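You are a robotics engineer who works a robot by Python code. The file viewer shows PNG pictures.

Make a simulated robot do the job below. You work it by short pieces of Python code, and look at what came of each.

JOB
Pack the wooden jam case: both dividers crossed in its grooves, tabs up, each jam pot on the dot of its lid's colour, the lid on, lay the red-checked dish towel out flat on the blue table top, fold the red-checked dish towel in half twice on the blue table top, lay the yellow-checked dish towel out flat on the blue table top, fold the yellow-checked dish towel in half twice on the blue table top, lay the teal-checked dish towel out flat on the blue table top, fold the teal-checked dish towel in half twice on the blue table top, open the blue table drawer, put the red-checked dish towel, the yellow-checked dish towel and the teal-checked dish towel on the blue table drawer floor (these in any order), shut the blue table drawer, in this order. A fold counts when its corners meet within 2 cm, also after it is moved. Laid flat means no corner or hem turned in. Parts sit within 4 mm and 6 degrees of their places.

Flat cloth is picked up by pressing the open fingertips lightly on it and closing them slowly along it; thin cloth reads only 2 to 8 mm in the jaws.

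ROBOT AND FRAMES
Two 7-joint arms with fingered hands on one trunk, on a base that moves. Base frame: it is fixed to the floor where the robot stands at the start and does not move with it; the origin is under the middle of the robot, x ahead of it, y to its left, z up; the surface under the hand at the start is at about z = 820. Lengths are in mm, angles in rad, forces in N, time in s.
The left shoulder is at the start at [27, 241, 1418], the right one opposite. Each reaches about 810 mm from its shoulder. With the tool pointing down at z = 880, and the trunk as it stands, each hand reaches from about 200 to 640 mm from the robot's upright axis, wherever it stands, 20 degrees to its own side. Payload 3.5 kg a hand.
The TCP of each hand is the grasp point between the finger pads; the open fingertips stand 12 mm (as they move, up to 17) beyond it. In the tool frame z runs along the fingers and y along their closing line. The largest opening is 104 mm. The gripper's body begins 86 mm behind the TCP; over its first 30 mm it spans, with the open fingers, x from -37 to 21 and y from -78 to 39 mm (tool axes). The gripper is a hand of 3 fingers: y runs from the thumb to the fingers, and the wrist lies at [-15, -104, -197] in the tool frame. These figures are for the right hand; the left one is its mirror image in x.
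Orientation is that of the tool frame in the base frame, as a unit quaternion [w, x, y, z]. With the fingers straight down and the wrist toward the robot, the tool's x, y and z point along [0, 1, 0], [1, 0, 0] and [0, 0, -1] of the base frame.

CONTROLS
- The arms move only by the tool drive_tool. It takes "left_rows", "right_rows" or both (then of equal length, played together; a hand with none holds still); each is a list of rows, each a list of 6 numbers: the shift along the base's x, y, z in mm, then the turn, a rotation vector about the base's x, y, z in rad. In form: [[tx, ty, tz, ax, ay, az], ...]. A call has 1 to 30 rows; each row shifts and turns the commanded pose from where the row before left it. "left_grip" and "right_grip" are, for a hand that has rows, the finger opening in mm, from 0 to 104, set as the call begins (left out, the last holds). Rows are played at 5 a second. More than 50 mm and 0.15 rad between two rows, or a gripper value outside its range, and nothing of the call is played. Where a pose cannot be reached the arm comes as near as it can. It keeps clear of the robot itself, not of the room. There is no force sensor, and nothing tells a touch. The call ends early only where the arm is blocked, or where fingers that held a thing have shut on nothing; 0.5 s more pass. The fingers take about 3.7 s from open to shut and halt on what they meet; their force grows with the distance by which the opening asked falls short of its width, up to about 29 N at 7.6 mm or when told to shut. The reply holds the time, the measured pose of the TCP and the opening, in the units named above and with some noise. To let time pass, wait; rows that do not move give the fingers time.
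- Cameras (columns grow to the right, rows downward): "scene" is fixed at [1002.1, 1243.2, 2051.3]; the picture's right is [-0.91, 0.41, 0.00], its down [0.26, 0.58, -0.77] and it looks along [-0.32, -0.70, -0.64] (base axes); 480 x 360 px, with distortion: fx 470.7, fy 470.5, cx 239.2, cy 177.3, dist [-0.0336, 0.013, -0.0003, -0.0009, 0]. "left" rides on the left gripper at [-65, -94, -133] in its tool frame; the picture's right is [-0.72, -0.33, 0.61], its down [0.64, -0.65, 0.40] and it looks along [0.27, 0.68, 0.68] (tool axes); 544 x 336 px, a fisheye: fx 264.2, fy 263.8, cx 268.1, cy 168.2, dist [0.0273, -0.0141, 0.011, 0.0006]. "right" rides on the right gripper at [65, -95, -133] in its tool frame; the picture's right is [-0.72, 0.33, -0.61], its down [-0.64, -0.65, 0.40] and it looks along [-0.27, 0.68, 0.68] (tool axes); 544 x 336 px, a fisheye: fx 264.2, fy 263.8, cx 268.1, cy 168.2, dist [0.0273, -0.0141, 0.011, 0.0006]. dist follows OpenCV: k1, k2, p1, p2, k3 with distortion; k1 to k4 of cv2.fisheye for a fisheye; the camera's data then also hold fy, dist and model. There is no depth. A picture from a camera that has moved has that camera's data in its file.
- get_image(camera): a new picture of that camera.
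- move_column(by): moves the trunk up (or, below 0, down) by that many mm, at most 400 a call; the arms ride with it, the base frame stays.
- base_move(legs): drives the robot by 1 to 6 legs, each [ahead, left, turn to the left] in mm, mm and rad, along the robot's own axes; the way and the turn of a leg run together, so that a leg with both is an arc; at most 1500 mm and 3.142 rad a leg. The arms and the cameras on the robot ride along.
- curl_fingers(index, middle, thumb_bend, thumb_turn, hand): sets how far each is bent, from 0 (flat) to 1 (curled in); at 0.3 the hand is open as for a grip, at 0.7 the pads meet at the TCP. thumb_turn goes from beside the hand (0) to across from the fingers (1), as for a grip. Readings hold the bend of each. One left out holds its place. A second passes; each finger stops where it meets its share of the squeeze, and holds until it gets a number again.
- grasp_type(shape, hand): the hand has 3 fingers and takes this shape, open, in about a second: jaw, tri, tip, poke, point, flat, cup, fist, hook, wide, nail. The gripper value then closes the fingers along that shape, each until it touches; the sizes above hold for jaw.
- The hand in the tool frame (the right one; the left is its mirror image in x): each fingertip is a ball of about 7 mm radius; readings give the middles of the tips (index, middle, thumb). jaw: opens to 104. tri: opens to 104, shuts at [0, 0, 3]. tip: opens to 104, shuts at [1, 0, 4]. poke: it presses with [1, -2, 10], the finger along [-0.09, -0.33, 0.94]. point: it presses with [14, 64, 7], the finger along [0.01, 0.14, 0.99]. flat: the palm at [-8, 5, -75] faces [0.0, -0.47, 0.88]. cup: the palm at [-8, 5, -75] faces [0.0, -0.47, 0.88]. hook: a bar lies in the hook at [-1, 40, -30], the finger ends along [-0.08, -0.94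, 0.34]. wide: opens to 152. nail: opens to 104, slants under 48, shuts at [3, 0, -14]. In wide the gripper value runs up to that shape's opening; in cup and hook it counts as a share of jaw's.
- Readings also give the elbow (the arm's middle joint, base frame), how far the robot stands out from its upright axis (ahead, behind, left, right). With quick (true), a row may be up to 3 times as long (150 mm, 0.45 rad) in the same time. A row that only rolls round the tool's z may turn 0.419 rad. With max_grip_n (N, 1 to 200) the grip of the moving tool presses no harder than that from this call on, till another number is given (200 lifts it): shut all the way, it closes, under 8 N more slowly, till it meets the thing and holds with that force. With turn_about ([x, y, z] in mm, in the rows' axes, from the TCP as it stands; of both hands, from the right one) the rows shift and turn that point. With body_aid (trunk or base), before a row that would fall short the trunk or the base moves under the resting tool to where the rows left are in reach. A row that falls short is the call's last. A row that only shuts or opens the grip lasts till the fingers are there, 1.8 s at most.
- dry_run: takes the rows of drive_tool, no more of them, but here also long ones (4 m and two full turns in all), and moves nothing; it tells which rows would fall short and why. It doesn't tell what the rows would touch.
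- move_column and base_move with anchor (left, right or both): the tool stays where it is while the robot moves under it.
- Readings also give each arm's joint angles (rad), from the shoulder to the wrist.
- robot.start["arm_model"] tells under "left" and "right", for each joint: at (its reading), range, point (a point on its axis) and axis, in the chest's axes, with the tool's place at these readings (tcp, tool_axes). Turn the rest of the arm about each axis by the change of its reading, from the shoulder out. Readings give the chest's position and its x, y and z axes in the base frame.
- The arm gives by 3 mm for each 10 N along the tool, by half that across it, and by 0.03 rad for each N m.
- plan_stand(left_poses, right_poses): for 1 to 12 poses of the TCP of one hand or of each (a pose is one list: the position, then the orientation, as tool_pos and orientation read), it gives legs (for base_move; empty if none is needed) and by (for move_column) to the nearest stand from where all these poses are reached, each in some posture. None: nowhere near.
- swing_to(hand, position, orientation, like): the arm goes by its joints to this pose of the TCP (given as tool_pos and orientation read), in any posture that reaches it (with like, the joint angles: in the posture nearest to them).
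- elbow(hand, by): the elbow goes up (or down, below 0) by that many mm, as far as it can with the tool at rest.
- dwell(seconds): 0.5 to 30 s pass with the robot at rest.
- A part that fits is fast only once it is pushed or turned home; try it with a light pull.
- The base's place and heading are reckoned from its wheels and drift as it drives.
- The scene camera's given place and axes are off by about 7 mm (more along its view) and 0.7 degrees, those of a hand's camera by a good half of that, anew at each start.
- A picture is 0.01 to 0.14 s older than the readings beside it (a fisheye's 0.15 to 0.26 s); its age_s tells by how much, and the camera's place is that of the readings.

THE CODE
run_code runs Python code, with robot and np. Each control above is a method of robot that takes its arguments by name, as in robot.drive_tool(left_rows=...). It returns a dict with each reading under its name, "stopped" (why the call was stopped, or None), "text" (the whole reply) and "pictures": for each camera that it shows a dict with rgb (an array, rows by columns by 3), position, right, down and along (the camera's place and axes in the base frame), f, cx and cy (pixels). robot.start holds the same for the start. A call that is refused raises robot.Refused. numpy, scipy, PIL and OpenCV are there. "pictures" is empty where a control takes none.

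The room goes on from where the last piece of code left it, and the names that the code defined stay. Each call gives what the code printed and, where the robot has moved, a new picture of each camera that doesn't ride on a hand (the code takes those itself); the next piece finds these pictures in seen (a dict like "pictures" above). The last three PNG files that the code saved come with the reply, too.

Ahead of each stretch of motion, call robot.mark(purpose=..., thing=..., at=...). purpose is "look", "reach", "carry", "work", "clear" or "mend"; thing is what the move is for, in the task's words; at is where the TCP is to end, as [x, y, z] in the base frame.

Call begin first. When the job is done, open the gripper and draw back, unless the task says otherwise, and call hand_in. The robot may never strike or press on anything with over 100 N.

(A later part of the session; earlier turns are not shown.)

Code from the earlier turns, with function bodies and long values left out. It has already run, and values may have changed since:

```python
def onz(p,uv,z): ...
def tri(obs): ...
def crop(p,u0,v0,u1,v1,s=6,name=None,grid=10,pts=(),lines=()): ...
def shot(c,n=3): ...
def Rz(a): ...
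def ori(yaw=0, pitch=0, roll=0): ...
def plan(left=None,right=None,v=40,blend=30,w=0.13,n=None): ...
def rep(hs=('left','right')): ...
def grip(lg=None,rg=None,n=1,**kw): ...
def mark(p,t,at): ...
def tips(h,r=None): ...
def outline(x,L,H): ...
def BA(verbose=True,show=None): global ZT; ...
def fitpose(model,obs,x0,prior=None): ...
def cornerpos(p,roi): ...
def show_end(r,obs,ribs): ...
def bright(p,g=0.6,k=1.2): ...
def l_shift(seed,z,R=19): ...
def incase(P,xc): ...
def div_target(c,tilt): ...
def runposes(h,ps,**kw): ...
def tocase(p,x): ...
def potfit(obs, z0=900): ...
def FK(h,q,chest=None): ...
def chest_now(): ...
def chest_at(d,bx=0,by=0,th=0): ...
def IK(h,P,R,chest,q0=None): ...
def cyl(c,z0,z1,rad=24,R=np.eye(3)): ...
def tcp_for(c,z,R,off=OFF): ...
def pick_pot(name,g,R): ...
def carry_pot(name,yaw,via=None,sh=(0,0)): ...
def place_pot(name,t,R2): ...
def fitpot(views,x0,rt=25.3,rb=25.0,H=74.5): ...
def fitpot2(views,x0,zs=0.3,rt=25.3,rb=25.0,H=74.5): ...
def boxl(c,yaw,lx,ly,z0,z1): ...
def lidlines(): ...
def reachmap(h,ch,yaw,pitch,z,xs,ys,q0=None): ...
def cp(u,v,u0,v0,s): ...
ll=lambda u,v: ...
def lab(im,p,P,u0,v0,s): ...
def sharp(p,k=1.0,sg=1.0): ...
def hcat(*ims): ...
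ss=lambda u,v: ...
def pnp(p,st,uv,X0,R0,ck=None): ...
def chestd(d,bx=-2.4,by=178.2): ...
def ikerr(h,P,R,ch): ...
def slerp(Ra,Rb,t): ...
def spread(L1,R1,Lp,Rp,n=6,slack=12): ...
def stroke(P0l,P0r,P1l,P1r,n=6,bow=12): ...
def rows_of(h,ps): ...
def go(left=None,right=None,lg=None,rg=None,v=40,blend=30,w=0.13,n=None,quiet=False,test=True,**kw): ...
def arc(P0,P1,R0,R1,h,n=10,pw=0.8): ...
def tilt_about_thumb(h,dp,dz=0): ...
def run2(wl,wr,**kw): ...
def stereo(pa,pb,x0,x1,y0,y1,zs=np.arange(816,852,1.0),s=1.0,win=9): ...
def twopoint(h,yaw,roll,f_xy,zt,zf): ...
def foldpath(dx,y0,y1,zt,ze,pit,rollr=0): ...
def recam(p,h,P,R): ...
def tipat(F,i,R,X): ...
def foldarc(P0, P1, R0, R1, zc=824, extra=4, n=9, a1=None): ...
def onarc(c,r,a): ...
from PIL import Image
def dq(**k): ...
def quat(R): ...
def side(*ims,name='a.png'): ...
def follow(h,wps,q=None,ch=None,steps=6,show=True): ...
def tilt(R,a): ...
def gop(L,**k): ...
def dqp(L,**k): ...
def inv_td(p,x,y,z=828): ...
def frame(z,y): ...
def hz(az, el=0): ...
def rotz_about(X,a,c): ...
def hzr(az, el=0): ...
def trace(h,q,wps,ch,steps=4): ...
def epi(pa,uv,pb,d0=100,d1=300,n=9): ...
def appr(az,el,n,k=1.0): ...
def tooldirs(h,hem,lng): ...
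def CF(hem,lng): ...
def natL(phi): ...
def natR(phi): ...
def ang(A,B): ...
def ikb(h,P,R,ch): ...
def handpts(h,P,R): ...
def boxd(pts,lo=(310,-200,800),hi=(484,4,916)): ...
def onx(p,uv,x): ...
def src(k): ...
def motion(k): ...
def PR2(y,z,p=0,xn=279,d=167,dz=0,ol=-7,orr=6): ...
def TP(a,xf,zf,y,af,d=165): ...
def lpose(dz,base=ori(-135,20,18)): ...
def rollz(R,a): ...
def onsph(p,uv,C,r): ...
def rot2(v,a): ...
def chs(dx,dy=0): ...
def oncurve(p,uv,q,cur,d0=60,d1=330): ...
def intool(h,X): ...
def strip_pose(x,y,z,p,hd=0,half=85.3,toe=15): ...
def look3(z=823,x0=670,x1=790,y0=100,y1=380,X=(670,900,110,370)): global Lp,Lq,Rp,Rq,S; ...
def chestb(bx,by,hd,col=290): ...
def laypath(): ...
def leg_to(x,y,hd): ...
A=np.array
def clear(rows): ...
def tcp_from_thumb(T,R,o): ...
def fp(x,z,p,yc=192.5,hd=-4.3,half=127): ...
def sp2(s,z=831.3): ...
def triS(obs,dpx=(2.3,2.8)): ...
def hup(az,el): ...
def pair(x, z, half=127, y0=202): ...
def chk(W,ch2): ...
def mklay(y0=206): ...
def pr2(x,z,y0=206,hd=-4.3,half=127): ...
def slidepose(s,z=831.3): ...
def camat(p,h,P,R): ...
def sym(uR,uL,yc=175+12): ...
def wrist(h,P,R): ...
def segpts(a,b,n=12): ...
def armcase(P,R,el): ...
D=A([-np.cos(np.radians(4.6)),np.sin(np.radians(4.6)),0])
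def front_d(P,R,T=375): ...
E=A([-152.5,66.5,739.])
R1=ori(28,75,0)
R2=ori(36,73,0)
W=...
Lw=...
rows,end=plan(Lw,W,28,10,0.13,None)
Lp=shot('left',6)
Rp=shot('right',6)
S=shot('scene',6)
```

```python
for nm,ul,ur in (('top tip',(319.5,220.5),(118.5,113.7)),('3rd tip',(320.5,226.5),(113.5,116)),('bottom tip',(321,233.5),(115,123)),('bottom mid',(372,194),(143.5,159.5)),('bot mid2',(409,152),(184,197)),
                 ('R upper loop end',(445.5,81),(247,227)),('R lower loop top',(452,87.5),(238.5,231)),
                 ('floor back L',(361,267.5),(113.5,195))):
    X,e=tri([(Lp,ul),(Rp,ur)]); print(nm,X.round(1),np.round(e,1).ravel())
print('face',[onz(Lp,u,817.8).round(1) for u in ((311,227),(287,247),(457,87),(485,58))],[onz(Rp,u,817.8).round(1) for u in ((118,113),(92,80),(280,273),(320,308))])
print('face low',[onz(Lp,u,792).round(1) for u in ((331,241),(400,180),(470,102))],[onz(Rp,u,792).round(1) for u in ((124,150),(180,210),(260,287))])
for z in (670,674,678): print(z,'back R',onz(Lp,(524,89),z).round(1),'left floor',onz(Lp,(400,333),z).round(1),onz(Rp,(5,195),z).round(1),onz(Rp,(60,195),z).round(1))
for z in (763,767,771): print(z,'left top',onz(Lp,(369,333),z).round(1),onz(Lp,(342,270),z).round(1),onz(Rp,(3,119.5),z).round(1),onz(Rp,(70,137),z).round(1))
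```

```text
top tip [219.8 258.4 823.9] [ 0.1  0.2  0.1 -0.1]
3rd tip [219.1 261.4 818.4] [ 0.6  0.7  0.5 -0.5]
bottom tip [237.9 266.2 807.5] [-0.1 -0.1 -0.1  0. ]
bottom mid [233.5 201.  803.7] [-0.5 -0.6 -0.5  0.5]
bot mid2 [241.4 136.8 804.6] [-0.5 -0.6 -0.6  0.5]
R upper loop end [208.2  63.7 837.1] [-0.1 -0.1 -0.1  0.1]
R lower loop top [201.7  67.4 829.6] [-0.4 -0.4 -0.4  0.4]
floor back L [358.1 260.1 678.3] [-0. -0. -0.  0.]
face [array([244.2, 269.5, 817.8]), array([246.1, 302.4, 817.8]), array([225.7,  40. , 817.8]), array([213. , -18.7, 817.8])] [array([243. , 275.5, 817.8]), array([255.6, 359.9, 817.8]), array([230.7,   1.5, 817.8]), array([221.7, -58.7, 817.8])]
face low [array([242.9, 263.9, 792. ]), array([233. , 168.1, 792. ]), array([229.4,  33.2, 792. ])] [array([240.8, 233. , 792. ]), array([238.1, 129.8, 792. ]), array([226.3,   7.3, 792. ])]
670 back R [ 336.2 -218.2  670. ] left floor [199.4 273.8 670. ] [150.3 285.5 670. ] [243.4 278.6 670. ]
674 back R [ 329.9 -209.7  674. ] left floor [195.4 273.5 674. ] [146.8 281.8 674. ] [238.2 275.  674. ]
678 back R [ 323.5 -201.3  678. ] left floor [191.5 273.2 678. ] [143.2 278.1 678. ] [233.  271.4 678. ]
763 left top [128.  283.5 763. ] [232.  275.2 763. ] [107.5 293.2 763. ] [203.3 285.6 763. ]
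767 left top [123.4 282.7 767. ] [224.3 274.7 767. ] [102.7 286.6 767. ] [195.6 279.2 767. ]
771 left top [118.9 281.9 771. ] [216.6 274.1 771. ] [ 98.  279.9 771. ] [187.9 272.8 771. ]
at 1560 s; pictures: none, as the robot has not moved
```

```python
HD=-4.5; ZF=677.5
DO=A([-86.,295.,0])   # inner front-left corner of the drawer box
def duv(P): 
    q=(np.atleast_2d(P)-DO)@Rz(HD); return q   # u along, v left (negative inside), z
def face(y): return 226.8+0.066*y
def sp(x,y,z,p,half,tl,tr,hd=HD):
    n=Rz(hd)@A([0,1,0]); c=A([x,y,z],float)
    return (c+half*n,ori(hd,p,-tl)),(c-half*n,ori(hd,p,tr))
def hand2(h,P,R,o=0):
    s=1 if h=='right' else -1; k=o/2
    pts=[(6,7+k,4,7),(-11,7+k,4,7),(0,-8-k,3,7),(8,17+k,-18,9),(-12,17+k,-18,9),(10,30+k*.7,-45,10),(-14,30+k*.7,-45,10),(10,25,-86,12),(-25,25,-86,12),(-25,0,-100,12),(0,-22-k*.8,-17,10),(0,-38-k*.4,-45,14),(0,-58,-86,20),(-15,-55,-110,22),(-10,-70,-150,38),(-15,-104,-197,45),(65,-95,-133,22)]
    a=np.array(pts,float); a[:,0]*=s
    return A(P)+a[:,:3]@R.T,a[:,3]
def bd(q,lo,hi): return np.linalg.norm(np.maximum(np.maximum(A(lo)-q,q-A(hi)),0),axis=1)
def dclear(h,P,R,o=0):
    X,r=hand2(h,P,R,o); q=duv(X)
    d={'L':bd(q,(0,0,660),(445,3,768)),'R':bd(q,(0,-465,660),(445,-462,768)),'F':bd(q,(-19,-490,653),(0,28,783)),'T':bd(q,(332,-800,792),(900,90,818)),'fl':q[:,2]-ZF}
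    return {k:int(round((v-r).min())) for k,v in d.items()}
def hh(l,r_,o=0):
    a,ra=hand2('left',*l,o); b,rb=hand2('right',*r_,o); return int((np.linalg.norm(a[:,None]-b[None],axis=2)-ra[:,None]-rb[None]).min())
print(duv(A([[244,270,0],[358,260,0],[324,-202,0],[192,273,0]])).round())
TL,TR=0,24
RL=ori(HD,60,-TL); RR=ori(HD,60,TR); yL,yR=229.,91.; fL,fR=face(yL),face(yR); print(fL,fR)
Lw=[(tcp_from_thumb((fL-72,yL+14,806),ori(-8,54,0),48),ori(-8,54,0)),(tcp_from_thumb((fL-42,yL+4,784),RL,48),RL),(tcp_from_thumb((fL-6,yL,784),RL,48),RL)]
Rw=[(tcp_from_thumb((fR-72,yR-10,806),ori(4,54,14),48),ori(4,54,14)),(tcp_from_thumb((fR-42,yR-3,786),RR,48),RR),(tcp_from_thumb((fR-7,yR,787),RR,48),RR)]
print(dq(left=Lw,right=Rw,v=16))
for l,r_ in zip(Lw,Rw): print(dclear('left',*l,48),dclear('right',*r_,48),hh(l,r_,48))
HF=70
W=[sp(228,160,832,60,HF,TL,TR),sp(215,161,875,45,HF,TL,TR),sp(200,162,950,24,HF,TL,TR),sp(198,162,880,24,HF,TL,TR),sp(210,160,812,27,HF,TL,TR),sp(185,162,778,27,HF,TL,TR),sp(160,164,735,27,HF,TL,TR),sp(140,165,703,27,HF,TL,TR)]
print(dq(left=Lw+[a for a,b in W],right=Rw+[b for a,b in W],v=45))
for l,r_ in W: print(dclear('left',*l),dclear('right',*r_),hh(l,r_))
follow('left',Lw+[a for a,b in W]);follow('right',Rw+[b for a,b in W])
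```

```text
[[ 331.    1.    0.]
 [ 445.   -0.    0.]
 [ 448. -463.    0.]
 [ 279.   -0.    0.]]
241.91400000000002 232.806
every row is in reach
{'L': 42, 'R': 358, 'F': 55, 'T': 45, 'fl': 121} {'L': 179, 'R': 154, 'F': 64, 'T': 39, 'fl': 121} 55
{'L': 14, 'R': 337, 'F': 44, 'T': 15, 'fl': 98} {'L': 163, 'R': 143, 'F': 62, 'T': 13, 'fl': 89} 33
{'L': 14, 'R': 336, 'F': 78, 'T': 3, 'fl': 98} {'L': 157, 'R': 148, 'F': 96, 'T': 0, 'fl': 90} 27
every row is in reach
{'L': 32, 'R': 338, 'F': 71, 'T': 4, 'fl': 117} {'L': 161, 'R': 153, 'F': 84, 'T': 5, 'fl': 106} 27
{'L': 100, 'R': 359, 'F': 141, 'T': 48, 'fl': 183} {'L': 198, 'R': 200, 'F': 137, 'T': 48, 'fl': 183} 27
{'L': 174, 'R': 422, 'F': 272, 'T': 126, 'fl': 260} {'L': 244, 'R': 308, 'F': 267, 'T': 123, 'fl': 260} 27
{'L': 106, 'R': 384, 'F': 214, 'T': 61, 'fl': 190} {'L': 200, 'R': 251, 'F': 204, 'T': 57, 'fl': 190} 27
{'L': 46, 'R': 353, 'F': 155, 'T': 11, 'fl': 121} {'L': 173, 'R': 196, 'F': 146, 'T': 9, 'fl': 121} 27
{'L': 25, 'R': 344, 'F': 113, 'T': 35, 'fl': 87} {'L': 168, 'R': 176, 'F': 105, 'T': 31, 'fl': 87} 27
{'L': 20, 'R': 336, 'F': 64, 'T': 60, 'fl': 44} {'L': 163, 'R': 156, 'F': 58, 'T': 57, 'fl': 44} 27
{'L': 6, 'R': 333, 'F': 27, 'T': 87, 'fl': 12} {'L': 156, 'R': 146, 'F': 25, 'T': 86, 'fl': 12} 27
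   [186.14 240.72 833.65] [ 0.93  0.6  -1.36  1.71 -0.85 -0.99  1.8 ] 0.0 [-168.  520.  933.]
   [213.27 231.95 813.21] [ 0.92  0.45 -1.37  1.45 -1.06 -1.03  1.98] 0.0 [-160.  480.  916.]
   [249.27 227.95 813.21] [ 0.98  0.37 -1.37  1.27 -1.07 -0.95  2.05] 0.0 [-143.  458.  922.]
   [233.49 229.78 832.  ] [ 0.97  0.43 -1.35  1.42 -1.02 -0.99  1.95] 0.0 [-148.  475.  925.]
   [220.49 230.78 875.  ] [ 1.11  0.54 -1.32  1.72 -0.42 -1.06  1.52] 0.0 [-131.  504.  963.]
   [205.49 231.78 950.  ] [ 1.39  0.54 -1.22  1.82  0.33 -1.3   1.15] 0.0 [ -94.  505. 1035.]
   [203.49 231.78 880.  ] [ 1.27  0.54 -1.28  1.76  0.18 -1.2   1.22] 0.0 [-107.  504. 1002.]
   [215.49 229.78 812.  ] [ 1.15  0.49 -1.33  1.61 -0.04 -1.03  1.34] 0.0 [-120.  491.  969.]
   [190.49 231.78 778.  ] [ 1.06  0.51 -1.35  1.64 -0.15 -1.04  1.41] 0.0 [-136.  496.  951.]
   [165.49 233.78 735.  ] [ 0.97  0.51 -1.38  1.62 -0.28 -1.02  1.5 ] 0.0 [-154.  497.  931.]
   [145.49 234.78 703.  ] [ 0.9   0.5  -1.4   1.59 -0.38 -1.    1.57] 0.0 [-168.  495.  916.]
   [177.27  81.42 833.6 ] [ 1.09  0.53 -1.58  1.66 -0.86 -0.99  2.07] 0.0 [-144. -234.  953.]
   [204.29  85.71 815.08] [ 1.05  0.42 -1.59  1.38 -1.13 -0.99  2.39] 0.0 [-142. -203.  936.]
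   [239.29  88.71 816.08] [ 1.09  0.34 -1.58  1.21 -1.15 -0.92  2.48] 0.0 [-128. -181.  942.]
   [222.51  90.22 832.  ] [ 1.09  0.4  -1.57  1.35 -1.09 -0.95  2.38] 0.0 [-132. -197.  944.]
   [209.51  91.22 875.  ] [ 1.24  0.51 -1.54  1.68 -0.51 -0.93  2.01] 0.0 [-119. -230.  986.]
   [194.51  92.22 950.  ] [ 1.56  0.56 -1.5   1.83  0.33 -1.03  1.7 ] 0.0 [ -93. -244. 1070.]
   [192.51  92.22 880.  ] [ 1.41  0.54 -1.54  1.76  0.14 -0.95  1.79] 0.0 [-102. -239. 1031.]
   [204.51  90.22 812.  ] [ 1.26  0.49 -1.55  1.58 -0.12 -0.83  1.9 ] 0.0 [-113. -223.  990.]
   [179.51  92.22 778.  ] [ 1.17  0.49 -1.56  1.6  -0.25 -0.85  1.97] 0.0 [-127. -224.  968.]
   [154.51  94.22 735.  ] [ 1.07  0.47 -1.58  1.56 -0.39 -0.85  2.05] 0.0 [-143. -219.  943.]
   [134.51  95.22 703.  ] [ 0.99  0.46 -1.59  1.53 -0.51 -0.85  2.12] 0.0 [-157. -214.  926.]
at 1560 s; pictures: scene
```

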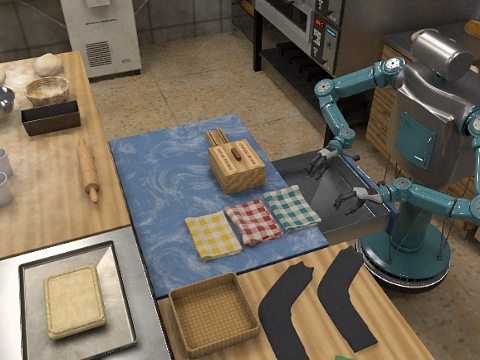

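```python
yL=227.; fL=face(yL)
Lw=[(tcp_from_thumb((fL-72,yL+14,806),ori(-8,54,0),48),ori(-8,54,0)),(tcp_from_thumb((fL-42,yL+4,785),RL,48),RL),(tcp_from_thumb((fL-6.5,yL,785),RL,48),RL)]
Rw=[(tcp_from_thumb((fR-72,yR-10,808),ori(4,54,14),48),ori(4,54,14)),(tcp_from_thumb((fR-42,yR-3,791),RR,48),RR),(tcp_from_thumb((fR-9.5,yR,792),RR,48),RR)]
mark('reach','teal-checked dish towel',Rw[-1][0])
go(left=Lw,right=Rw,v=16,blend=8)
print(tips('left').round(1),tips('right').round(1))
Lp=shot('left');Rp=shot('right')
Lb=bright(Lp,0.55,1.0); Rb=bright(Rp,0.55,1.0)
side(crop(Lb,220,140,400,320,4,None),crop(Rb,140,140,320,320,4,None),name='a.png')
side(Image.fromarray(Lb['rgb']),Image.fromarray(Rb['rgb']),name='b.png')
```

```text
t 1562.9 rows 10 stopped None
left [248.2 226.2 814.2] [-4.9 60.   0.2] w 48.3 err [-0.4  0.3 -0. ] [ 0.1  0.  -0.2] q [0.95, 0.37, -1.33, 1.28, -1.09, -0.93, 2.03] elb [-147.0, 457.0, 918.0]
right [236.7  89.4 821.5] [-4.3 59.9 23.8] w 47.0 err [-0.1  0.7  0.4] [-0.1  0.1 -0. ] q [1.09, 0.35, -1.57, 1.24, -1.13, -0.92, 2.45] elb [-129.0, -185.0, 942.0]
[[266.  218.9 838.7]
 [267.7 235.4 839.2]
 [235.1 227.8 785.1]] [[254.1  95.2 847.3]
 [259.5  78.6 844.1]
 [222.6  91.5 792.7]]
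at 1563 s; pictures: scene, a.png, b.png
```

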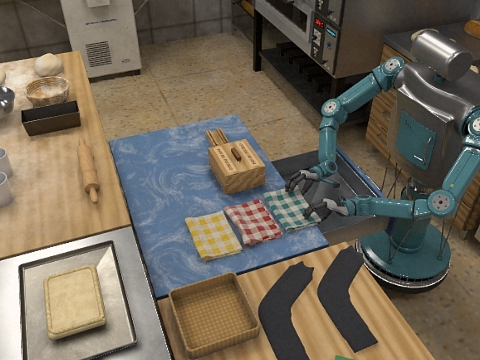

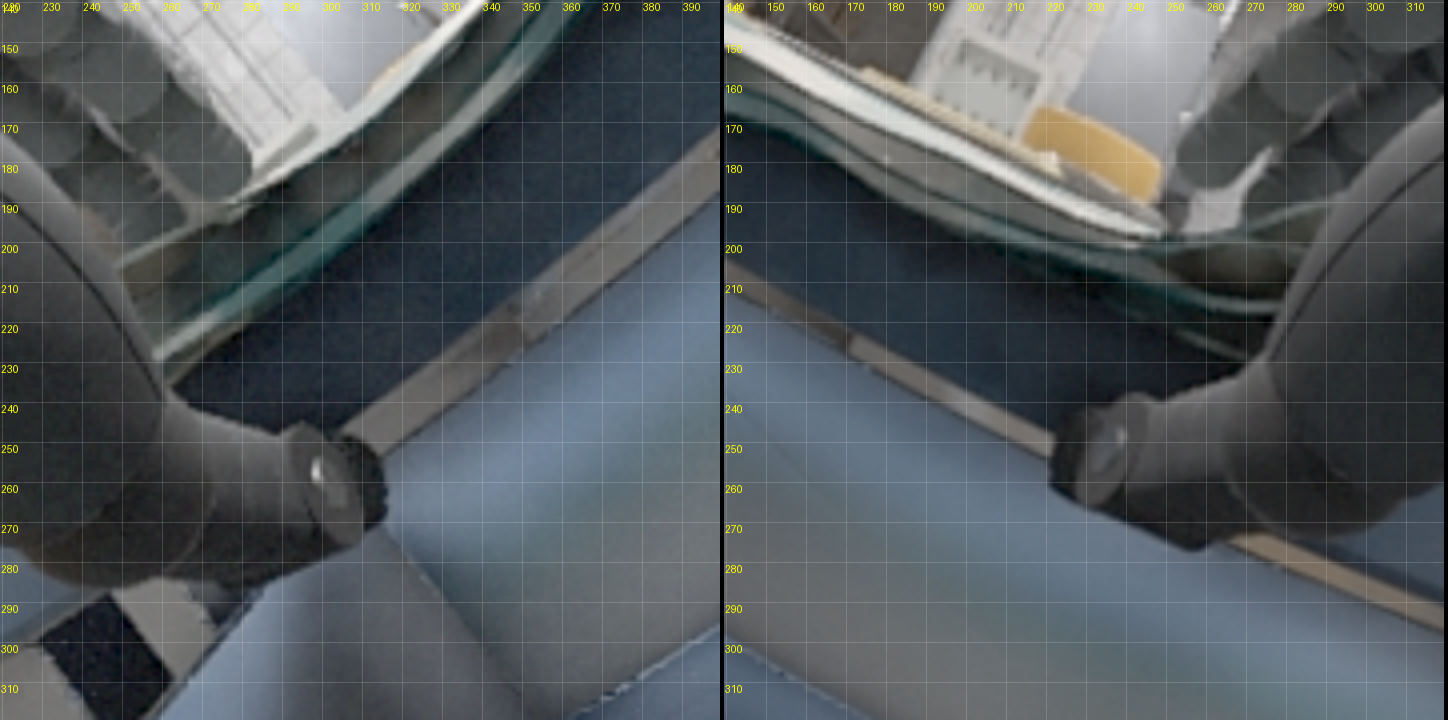

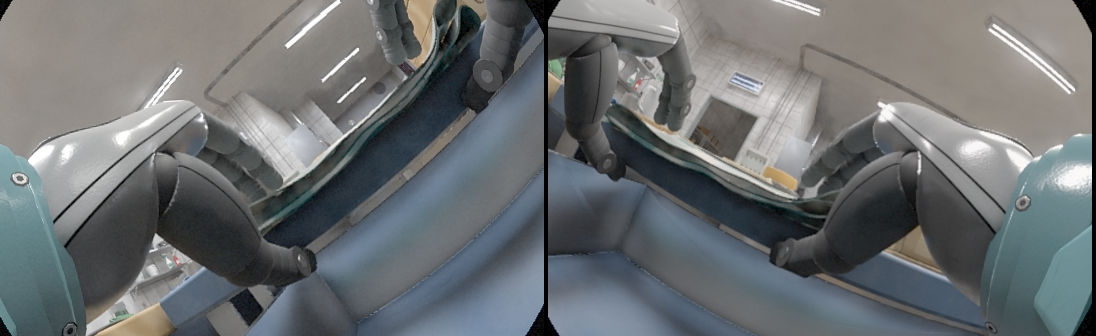

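```python
Lw=[(tcp_from_thumb(T,RL,48),RL) for T in ((fL-9,yL,793),(fL-10,yL,819),(fL-8.5,yL,825),(fL-5,yL,827.5))]
Rw=[(tcp_from_thumb(T,RR,48),RR) for T in ((fR-10,yR,799),(fR-10,yR,819),(fR-9,yR,825),(fR-6.5,yR,827.5))]
mark('reach','teal-checked dish towel',Rw[-1][0])
go(left=Lw,right=Rw,v=6,blend=2)
print(tips('left').round(1),tips('right').round(1))
Lp=shot('left');Rp=shot('right')
Lb=bright(Lp,0.55,1.0); Rb=bright(Rp,0.55,1.0)
side(crop(Lb,220,160,400,320,4,None),crop(Rb,140,160,320,320,4,None),name='a.png')
side(crop(Lb,420,10,540,150,6,None),crop(Rb,10,90,130,230,6,None),name='b.png')
```

```text
t 1565.2 rows 9 stopped None
left [249.  225.8 856.5] [-5.  59.8  0.3] w 48.9 err [-1.1 -0.1 -0.2] [ 0.2  0.2 -0.2] q [1.0, 0.42, -1.3, 1.43, -0.96, -0.94, 1.87] elb [-141.0, 472.0, 931.0]
right [237.4  89.5 855.6] [-4.3 59.6 23.8] w 50.0 err [-2.4  0.8 -1. ] [-0.1  0.4  0. ] q [1.12, 0.4, -1.52, 1.37, -1.03, -0.89, 2.32] elb [-126.0, -199.0, 953.0]
[[266.8 218.5 881. ]
 [268.6 235.  881.5]
 [235.5 226.9 826.6]] [[254.9  95.3 881.3]
 [260.3  78.7 878.1]
 [223.7  92.3 823.1]]
at 1565 s; pictures: scene, a.png, b.png
```

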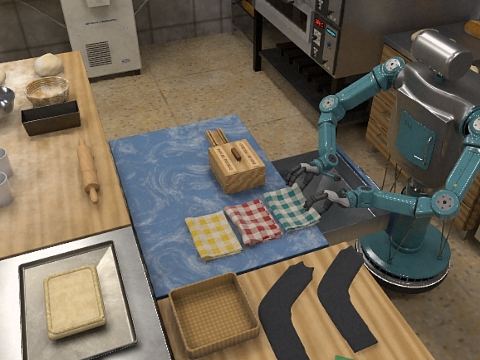

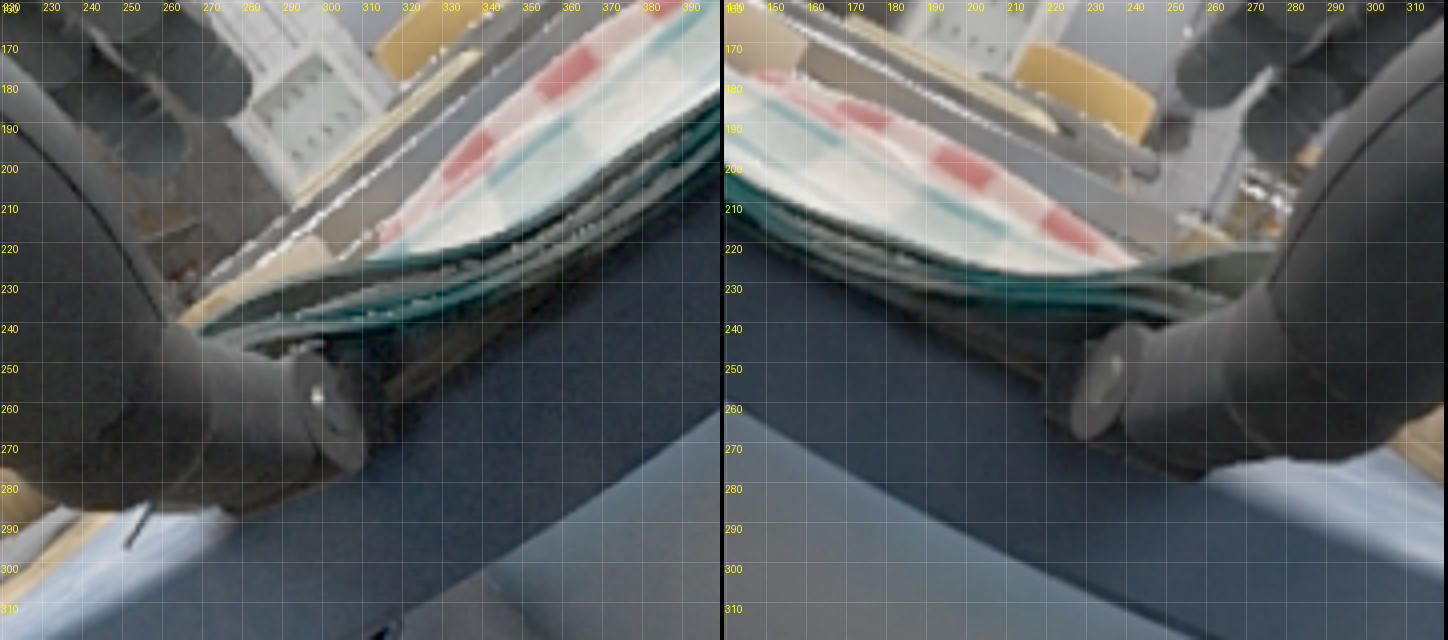

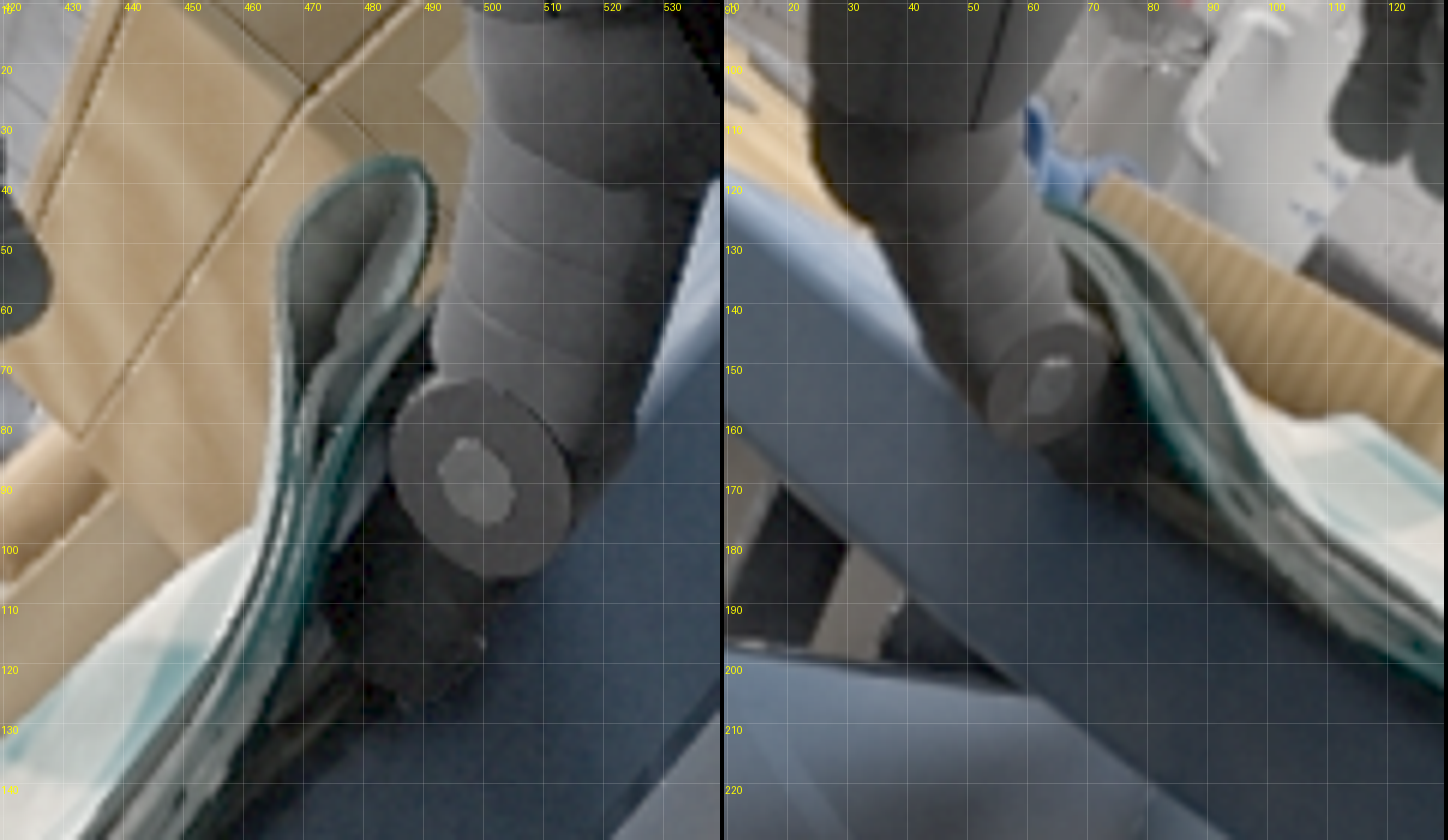

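```python
mark('reach','teal-checked dish towel',[225.5,91,838])
go(left=[(A([237.5,227,838.5]),RL)],right=[(A([225.5,91,838.]),RR)],lg=0,rg=0,n=8,max_grip_n=16)
grip(lg=0,rg=0,n=1)
print(tips('left').round(1),tips('right').round(1))
Lp=shot('left');Rp=shot('right');S=shot('scene',6)
Lb=bright(Lp,0.55,1.0); Rb=bright(Rp,0.55,1.0)
side(crop(Lb,220,140,400,280,4,None),crop(Rb,140,140,320,280,4,None),name='a.png')
side(crop(Lb,400,10,520,150,6,None),crop(Rb,30,70,150,210,6,None),name='b.png')
crop(S,240,150,380,260,8,'c.png')
```

```text
t 1567.3 rows 8 stopped None
left [237.6 227.4 838. ] [-4.8 60.   0.3] w 14.1 err [ 0.1  0.4 -0.5] [ 0.1 -0.  -0.1] q [0.97, 0.43, -1.33, 1.43, -1.01, -0.97, 1.92] elb [-147.0, 473.0, 925.0]
right [226.2  91.1 837.8] [-4.4 60.  23.7] w 13.7 err [ 0.7  0.1 -0.2] [-0.1  0.  -0.2] q [1.1, 0.4, -1.56, 1.36, -1.07, -0.94, 2.36] elb [-130.0, -197.0, 946.0]
t 1568.1 stopped None [('left', 0.0, [237.6, 227.5, 838.1]), ('right', 2.3, [226.3, 91.0, 838.2])]
[[241.2 221.9 837.3]
 [242.8 238.  837. ]
 [232.9 227.9 822.8]] [[224.4  98.  835.9]
 [230.9  81.7 833. ]
 [218.4  93.2 820.7]]
at 1569 s; pictures: scene, a.png, b.png, c.png
```

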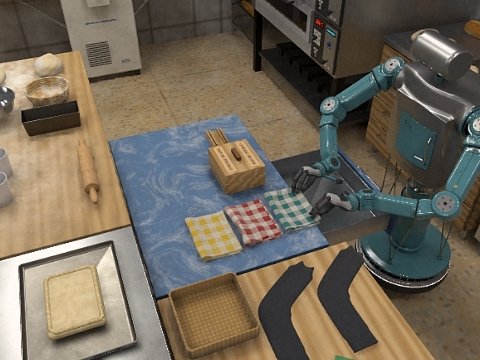

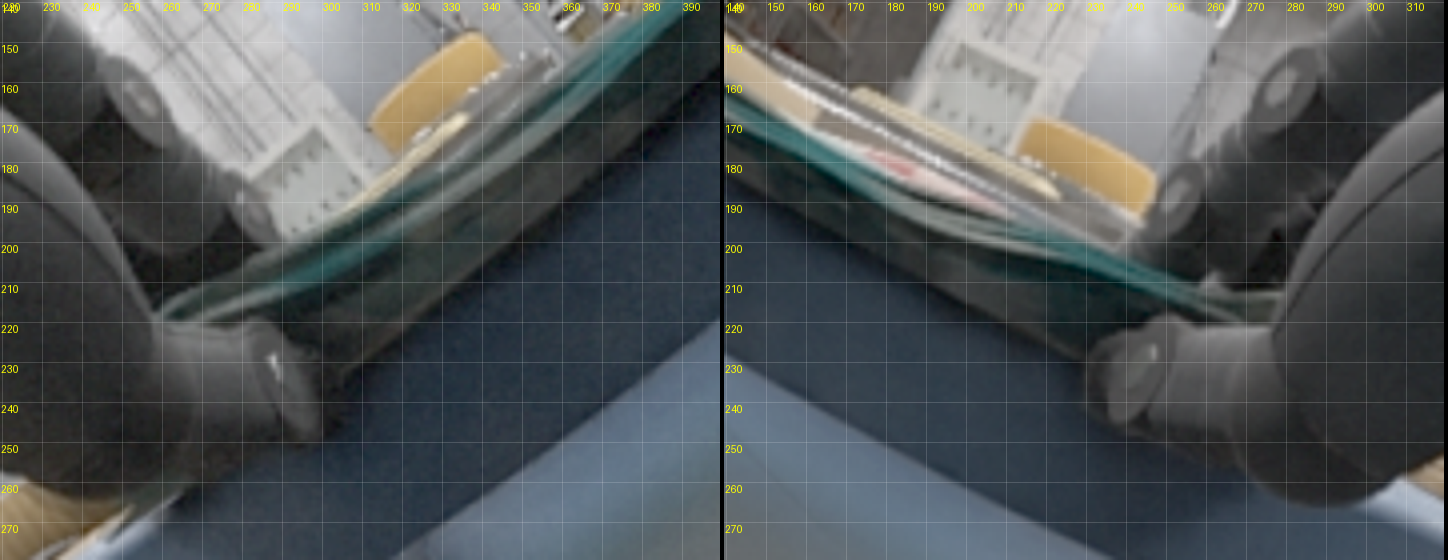

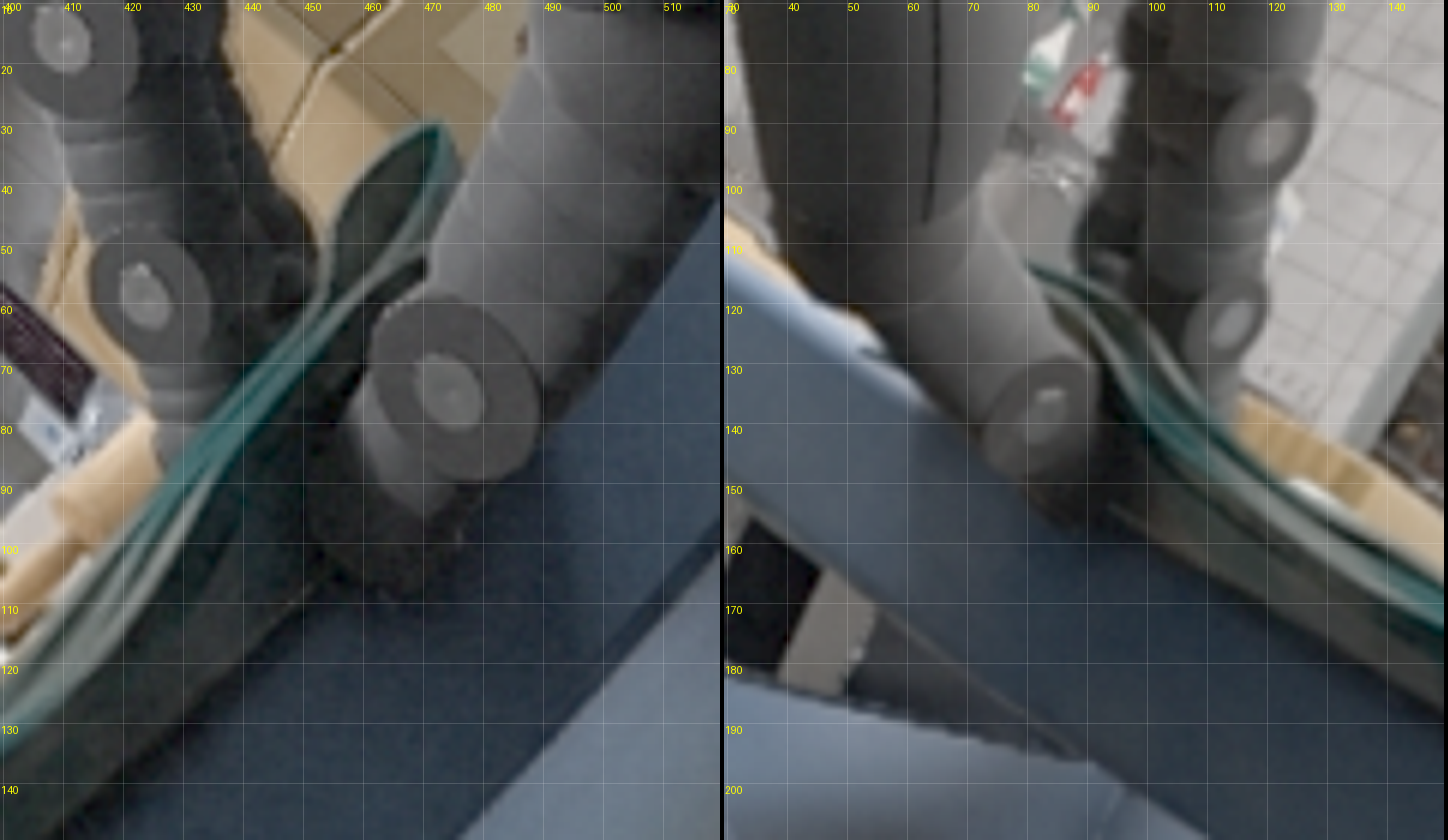

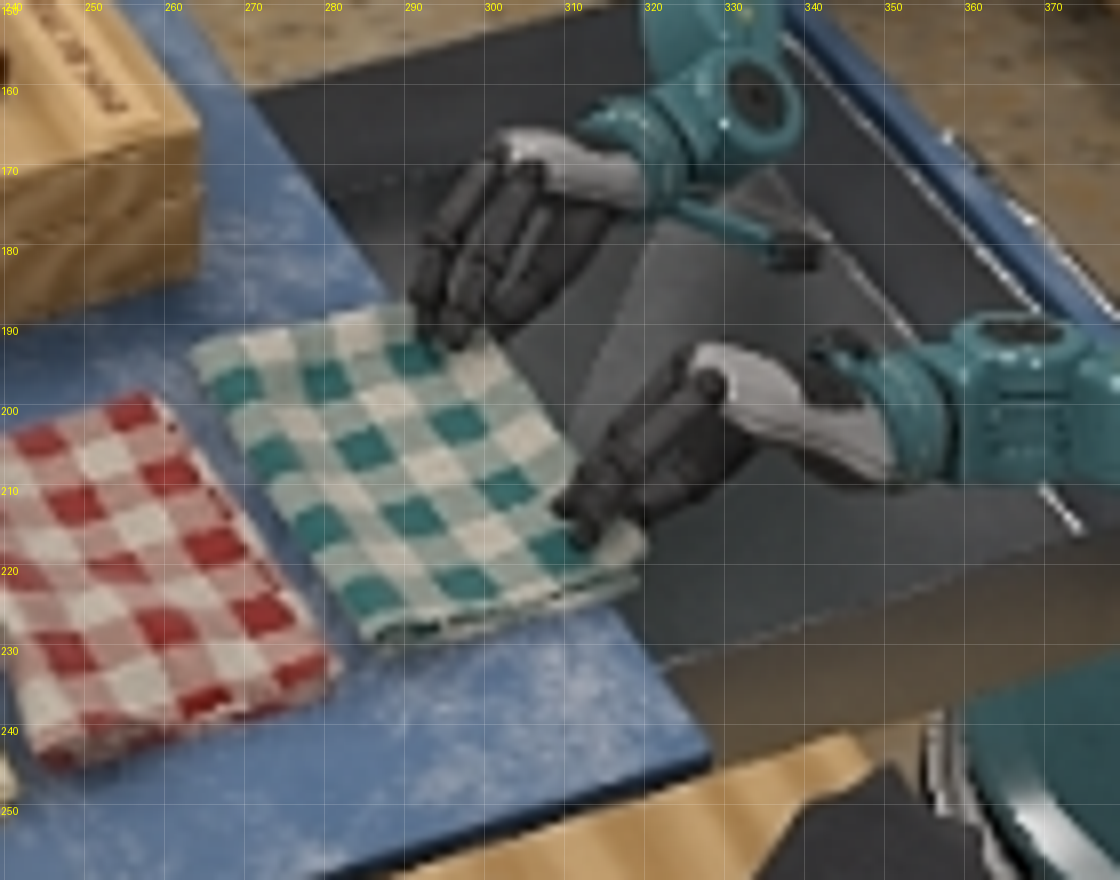

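```python
HF=68.6
W=[sp(226,159.5,852,56,HF,TL,TR),sp(213,160.5,895,40,HF,TL,TR),sp(200,161.5,950,26,HF,TL,TR),sp(192,162,952,24,HF,TL,TR)]
mark('carry','teal-checked dish towel',[135,95,703])
gop(W,v=13,blend=10,w=0.1)
Lp=shot('left',2);Rp=shot('right',2);S=shot('scene',3)
side(Image.fromarray(bright(Lp,0.7,1.05)['rgb']),Image.fromarray(bright(Rp,0.7,1.05)['rgb']),name='b.png')
crop(S,250,130,390,260,8,'c.png')
```

```text
t 1571.7 rows 11 stopped None
left [197.2 230.3 951.5] [-4.6 23.9  0.1] w 0.0 err [-0.2 -0.1 -0.5] [ 0.1  0.1 -0. ] q [1.35, 0.53, -1.16, 1.85, 0.32, -1.34, 1.11] elb [-96.0, 503.0, 1024.0]
right [186.6  93.9 951.9] [-4.6 24.  24.1] w 0.6 err [-0.   0.3 -0.1] [ 0.1  0.  -0.1] q [1.52, 0.56, -1.45, 1.86, 0.32, -1.07, 1.68] elb [-95.0, -245.0, 1061.0]
at 1573 s; pictures: scene, b.png, c.png
```

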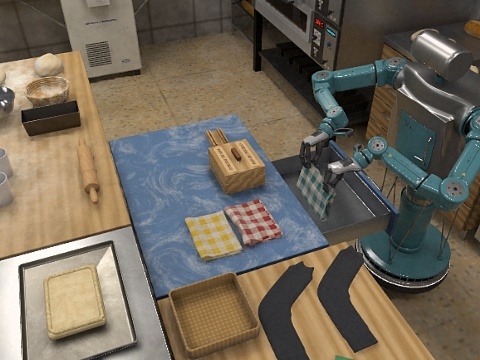

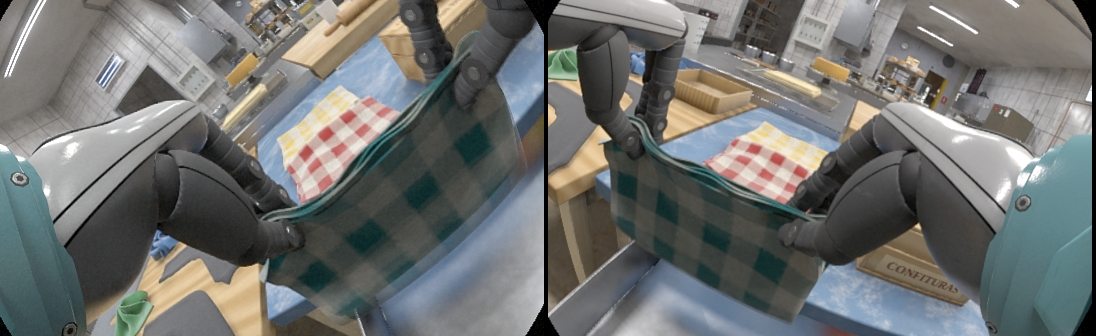

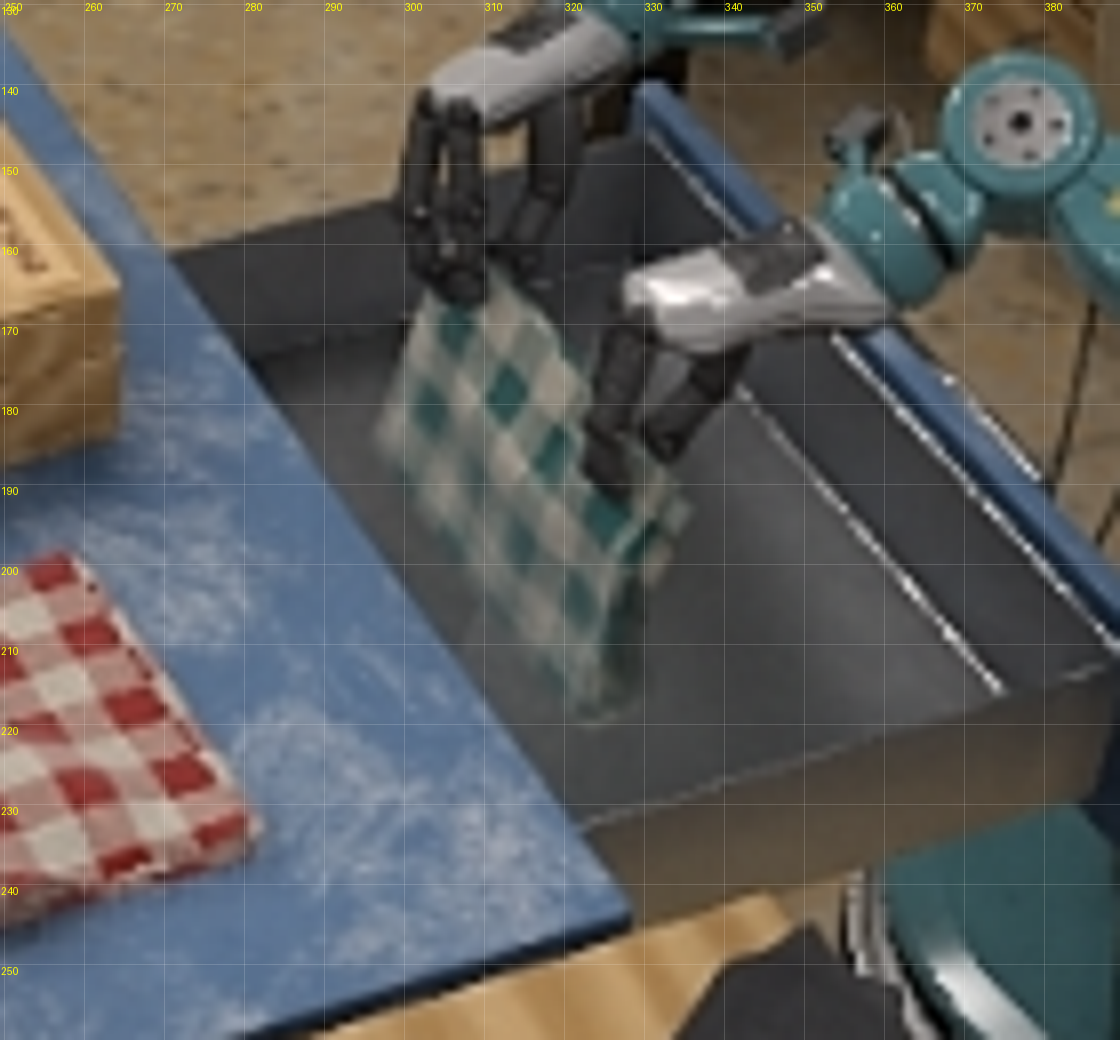

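```python
W=[sp(196,157,880,27,HF,TL,TR),sp(206,155.5,818,30,HF,TL,TR)]
gop(W,v=12,blend=10,w=0.1)
Lp=shot('left',2);Rp=shot('right',2);S=shot('scene',3)
crop(bright(Lp,0.6,1.05),220,20,544,336,3,'a.png'); crop(bright(Rp,0.6,1.05),0,20,324,336,3,'b.png')
crop(S,270,140,390,260,8,'c.png')
```

```text
t 1575.7 rows 13 stopped None
left [211.1 223.9 817.3] [-4.4 29.9 -0.1] w 0.0 err [-0.3  0.  -0.7] [-0.1  0.1  0. ] q [1.1, 0.48, -1.29, 1.64, -0.13, -1.05, 1.35] elb [-127.0, 489.0, 957.0]
right [200.8  87.  817.4] [-4.5 29.7 24. ] w 0.6 err [ 0.2 -0.1 -0.6] [0.  0.3 0. ] q [1.22, 0.5, -1.51, 1.62, -0.2, -0.84, 1.9] elb [-121.0, -228.0, 981.0]
at 1576 s; pictures: scene, a.png, b.png, c.png
```

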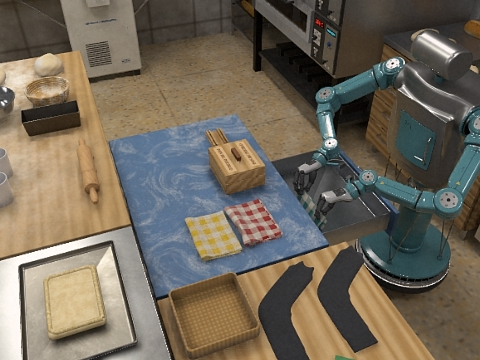

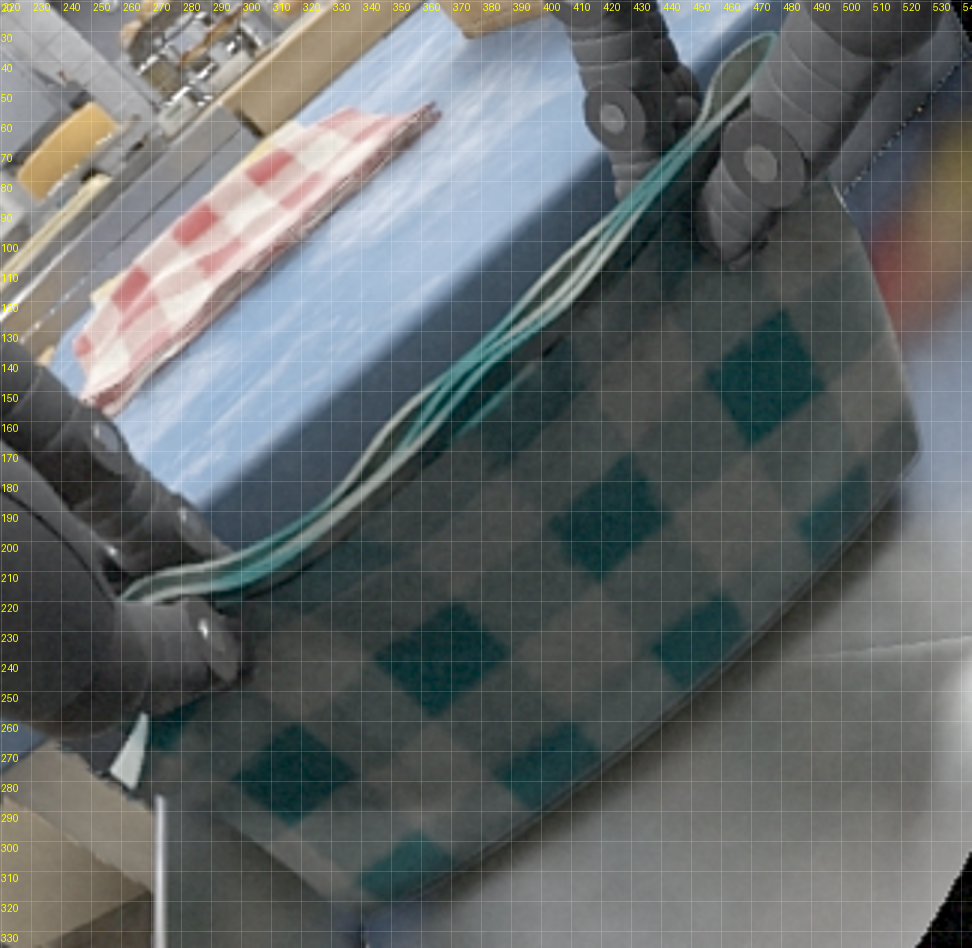

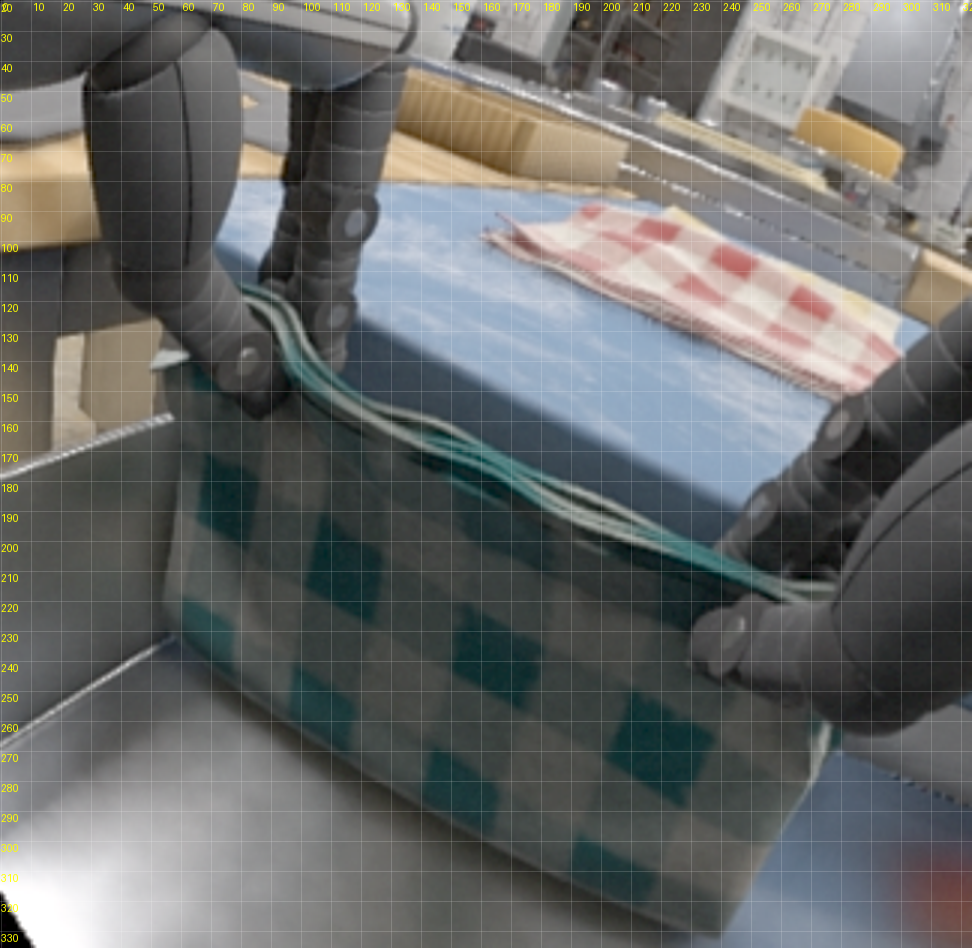

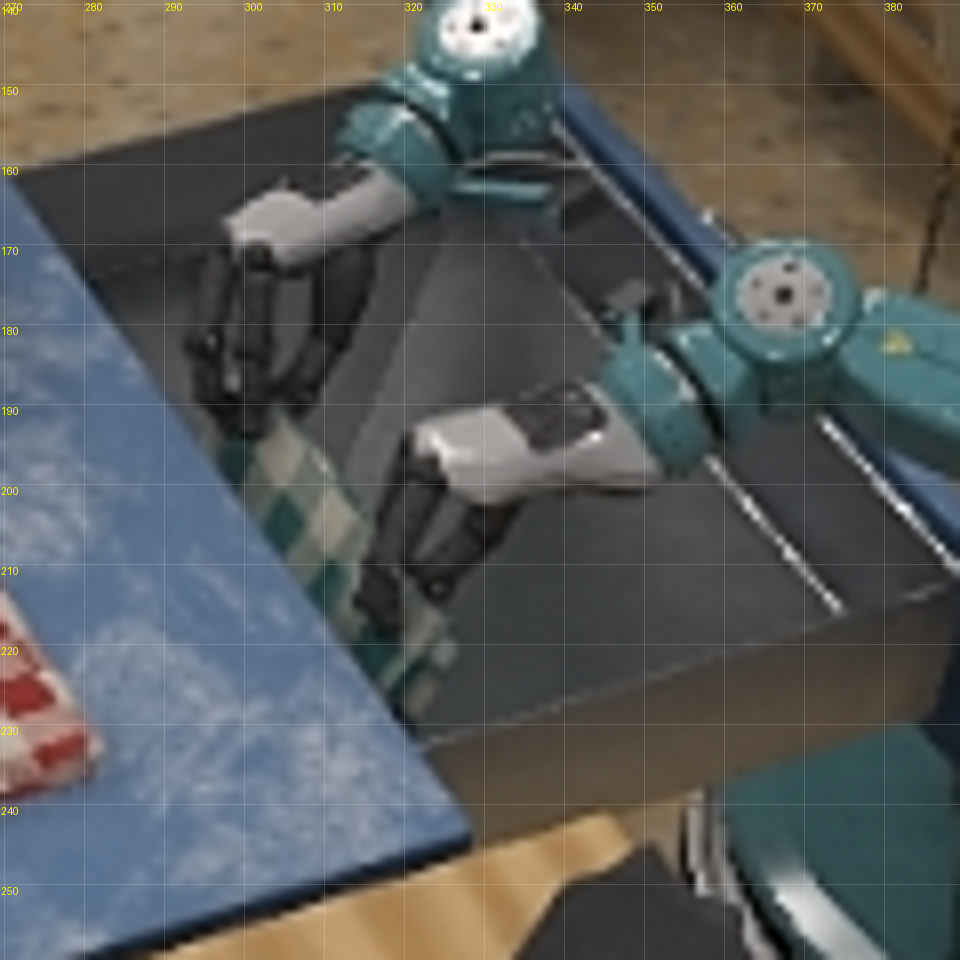

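```python
side(crop(bright(Lp,0.5,1.05),240,235,310,305,10,None),crop(bright(Rp,0.5,1.05),35,105,105,175,10,None),name='a.png')
for nm,ul,ur in (('flap tip',(257,277),(50,139.5)),('flap tip2',(265,283),(50,141.5)),('bottom L',(340,324),(54,224)),('bottom R',(527,169),(240,331)),('chk',(364,258),(124,225))):
    X,e=tri([(Lp,ul),(Rp,ur)]); print(nm,X.round(1),np.round(e,1).ravel(),duv(X).round(),intool('left',X).round())
```

```text
flap tip [190.9 257.7 803.1] [ 1.4  1.6  0.7 -1.5] [[279. -15. 803.]] [ 32. -27.   1.]
flap tip2 [187.  254.7 801.2] [-0.9 -1.3 -0.7  1.1] [[275. -19. 801.]] [ 29. -31.   1.]
bottom L [198.3 255.5 712.1] [-0.1 -0.3 -0.2  0.2] [[287. -17. 712.]] [ 31. -66.  84.]
bottom R [197.7  52.5 698.5] [-0.2 -0.3 -0.1  0.3] [[ 302. -219.  698.]] [-172.  -59.  103.]
chk [282.8 218.1 680.8] [-1.  -1.7 -1.   1.5] [[374. -48. 681.]] [ -0.  -6. 154.]
at 1576 s; pictures: a.png
```

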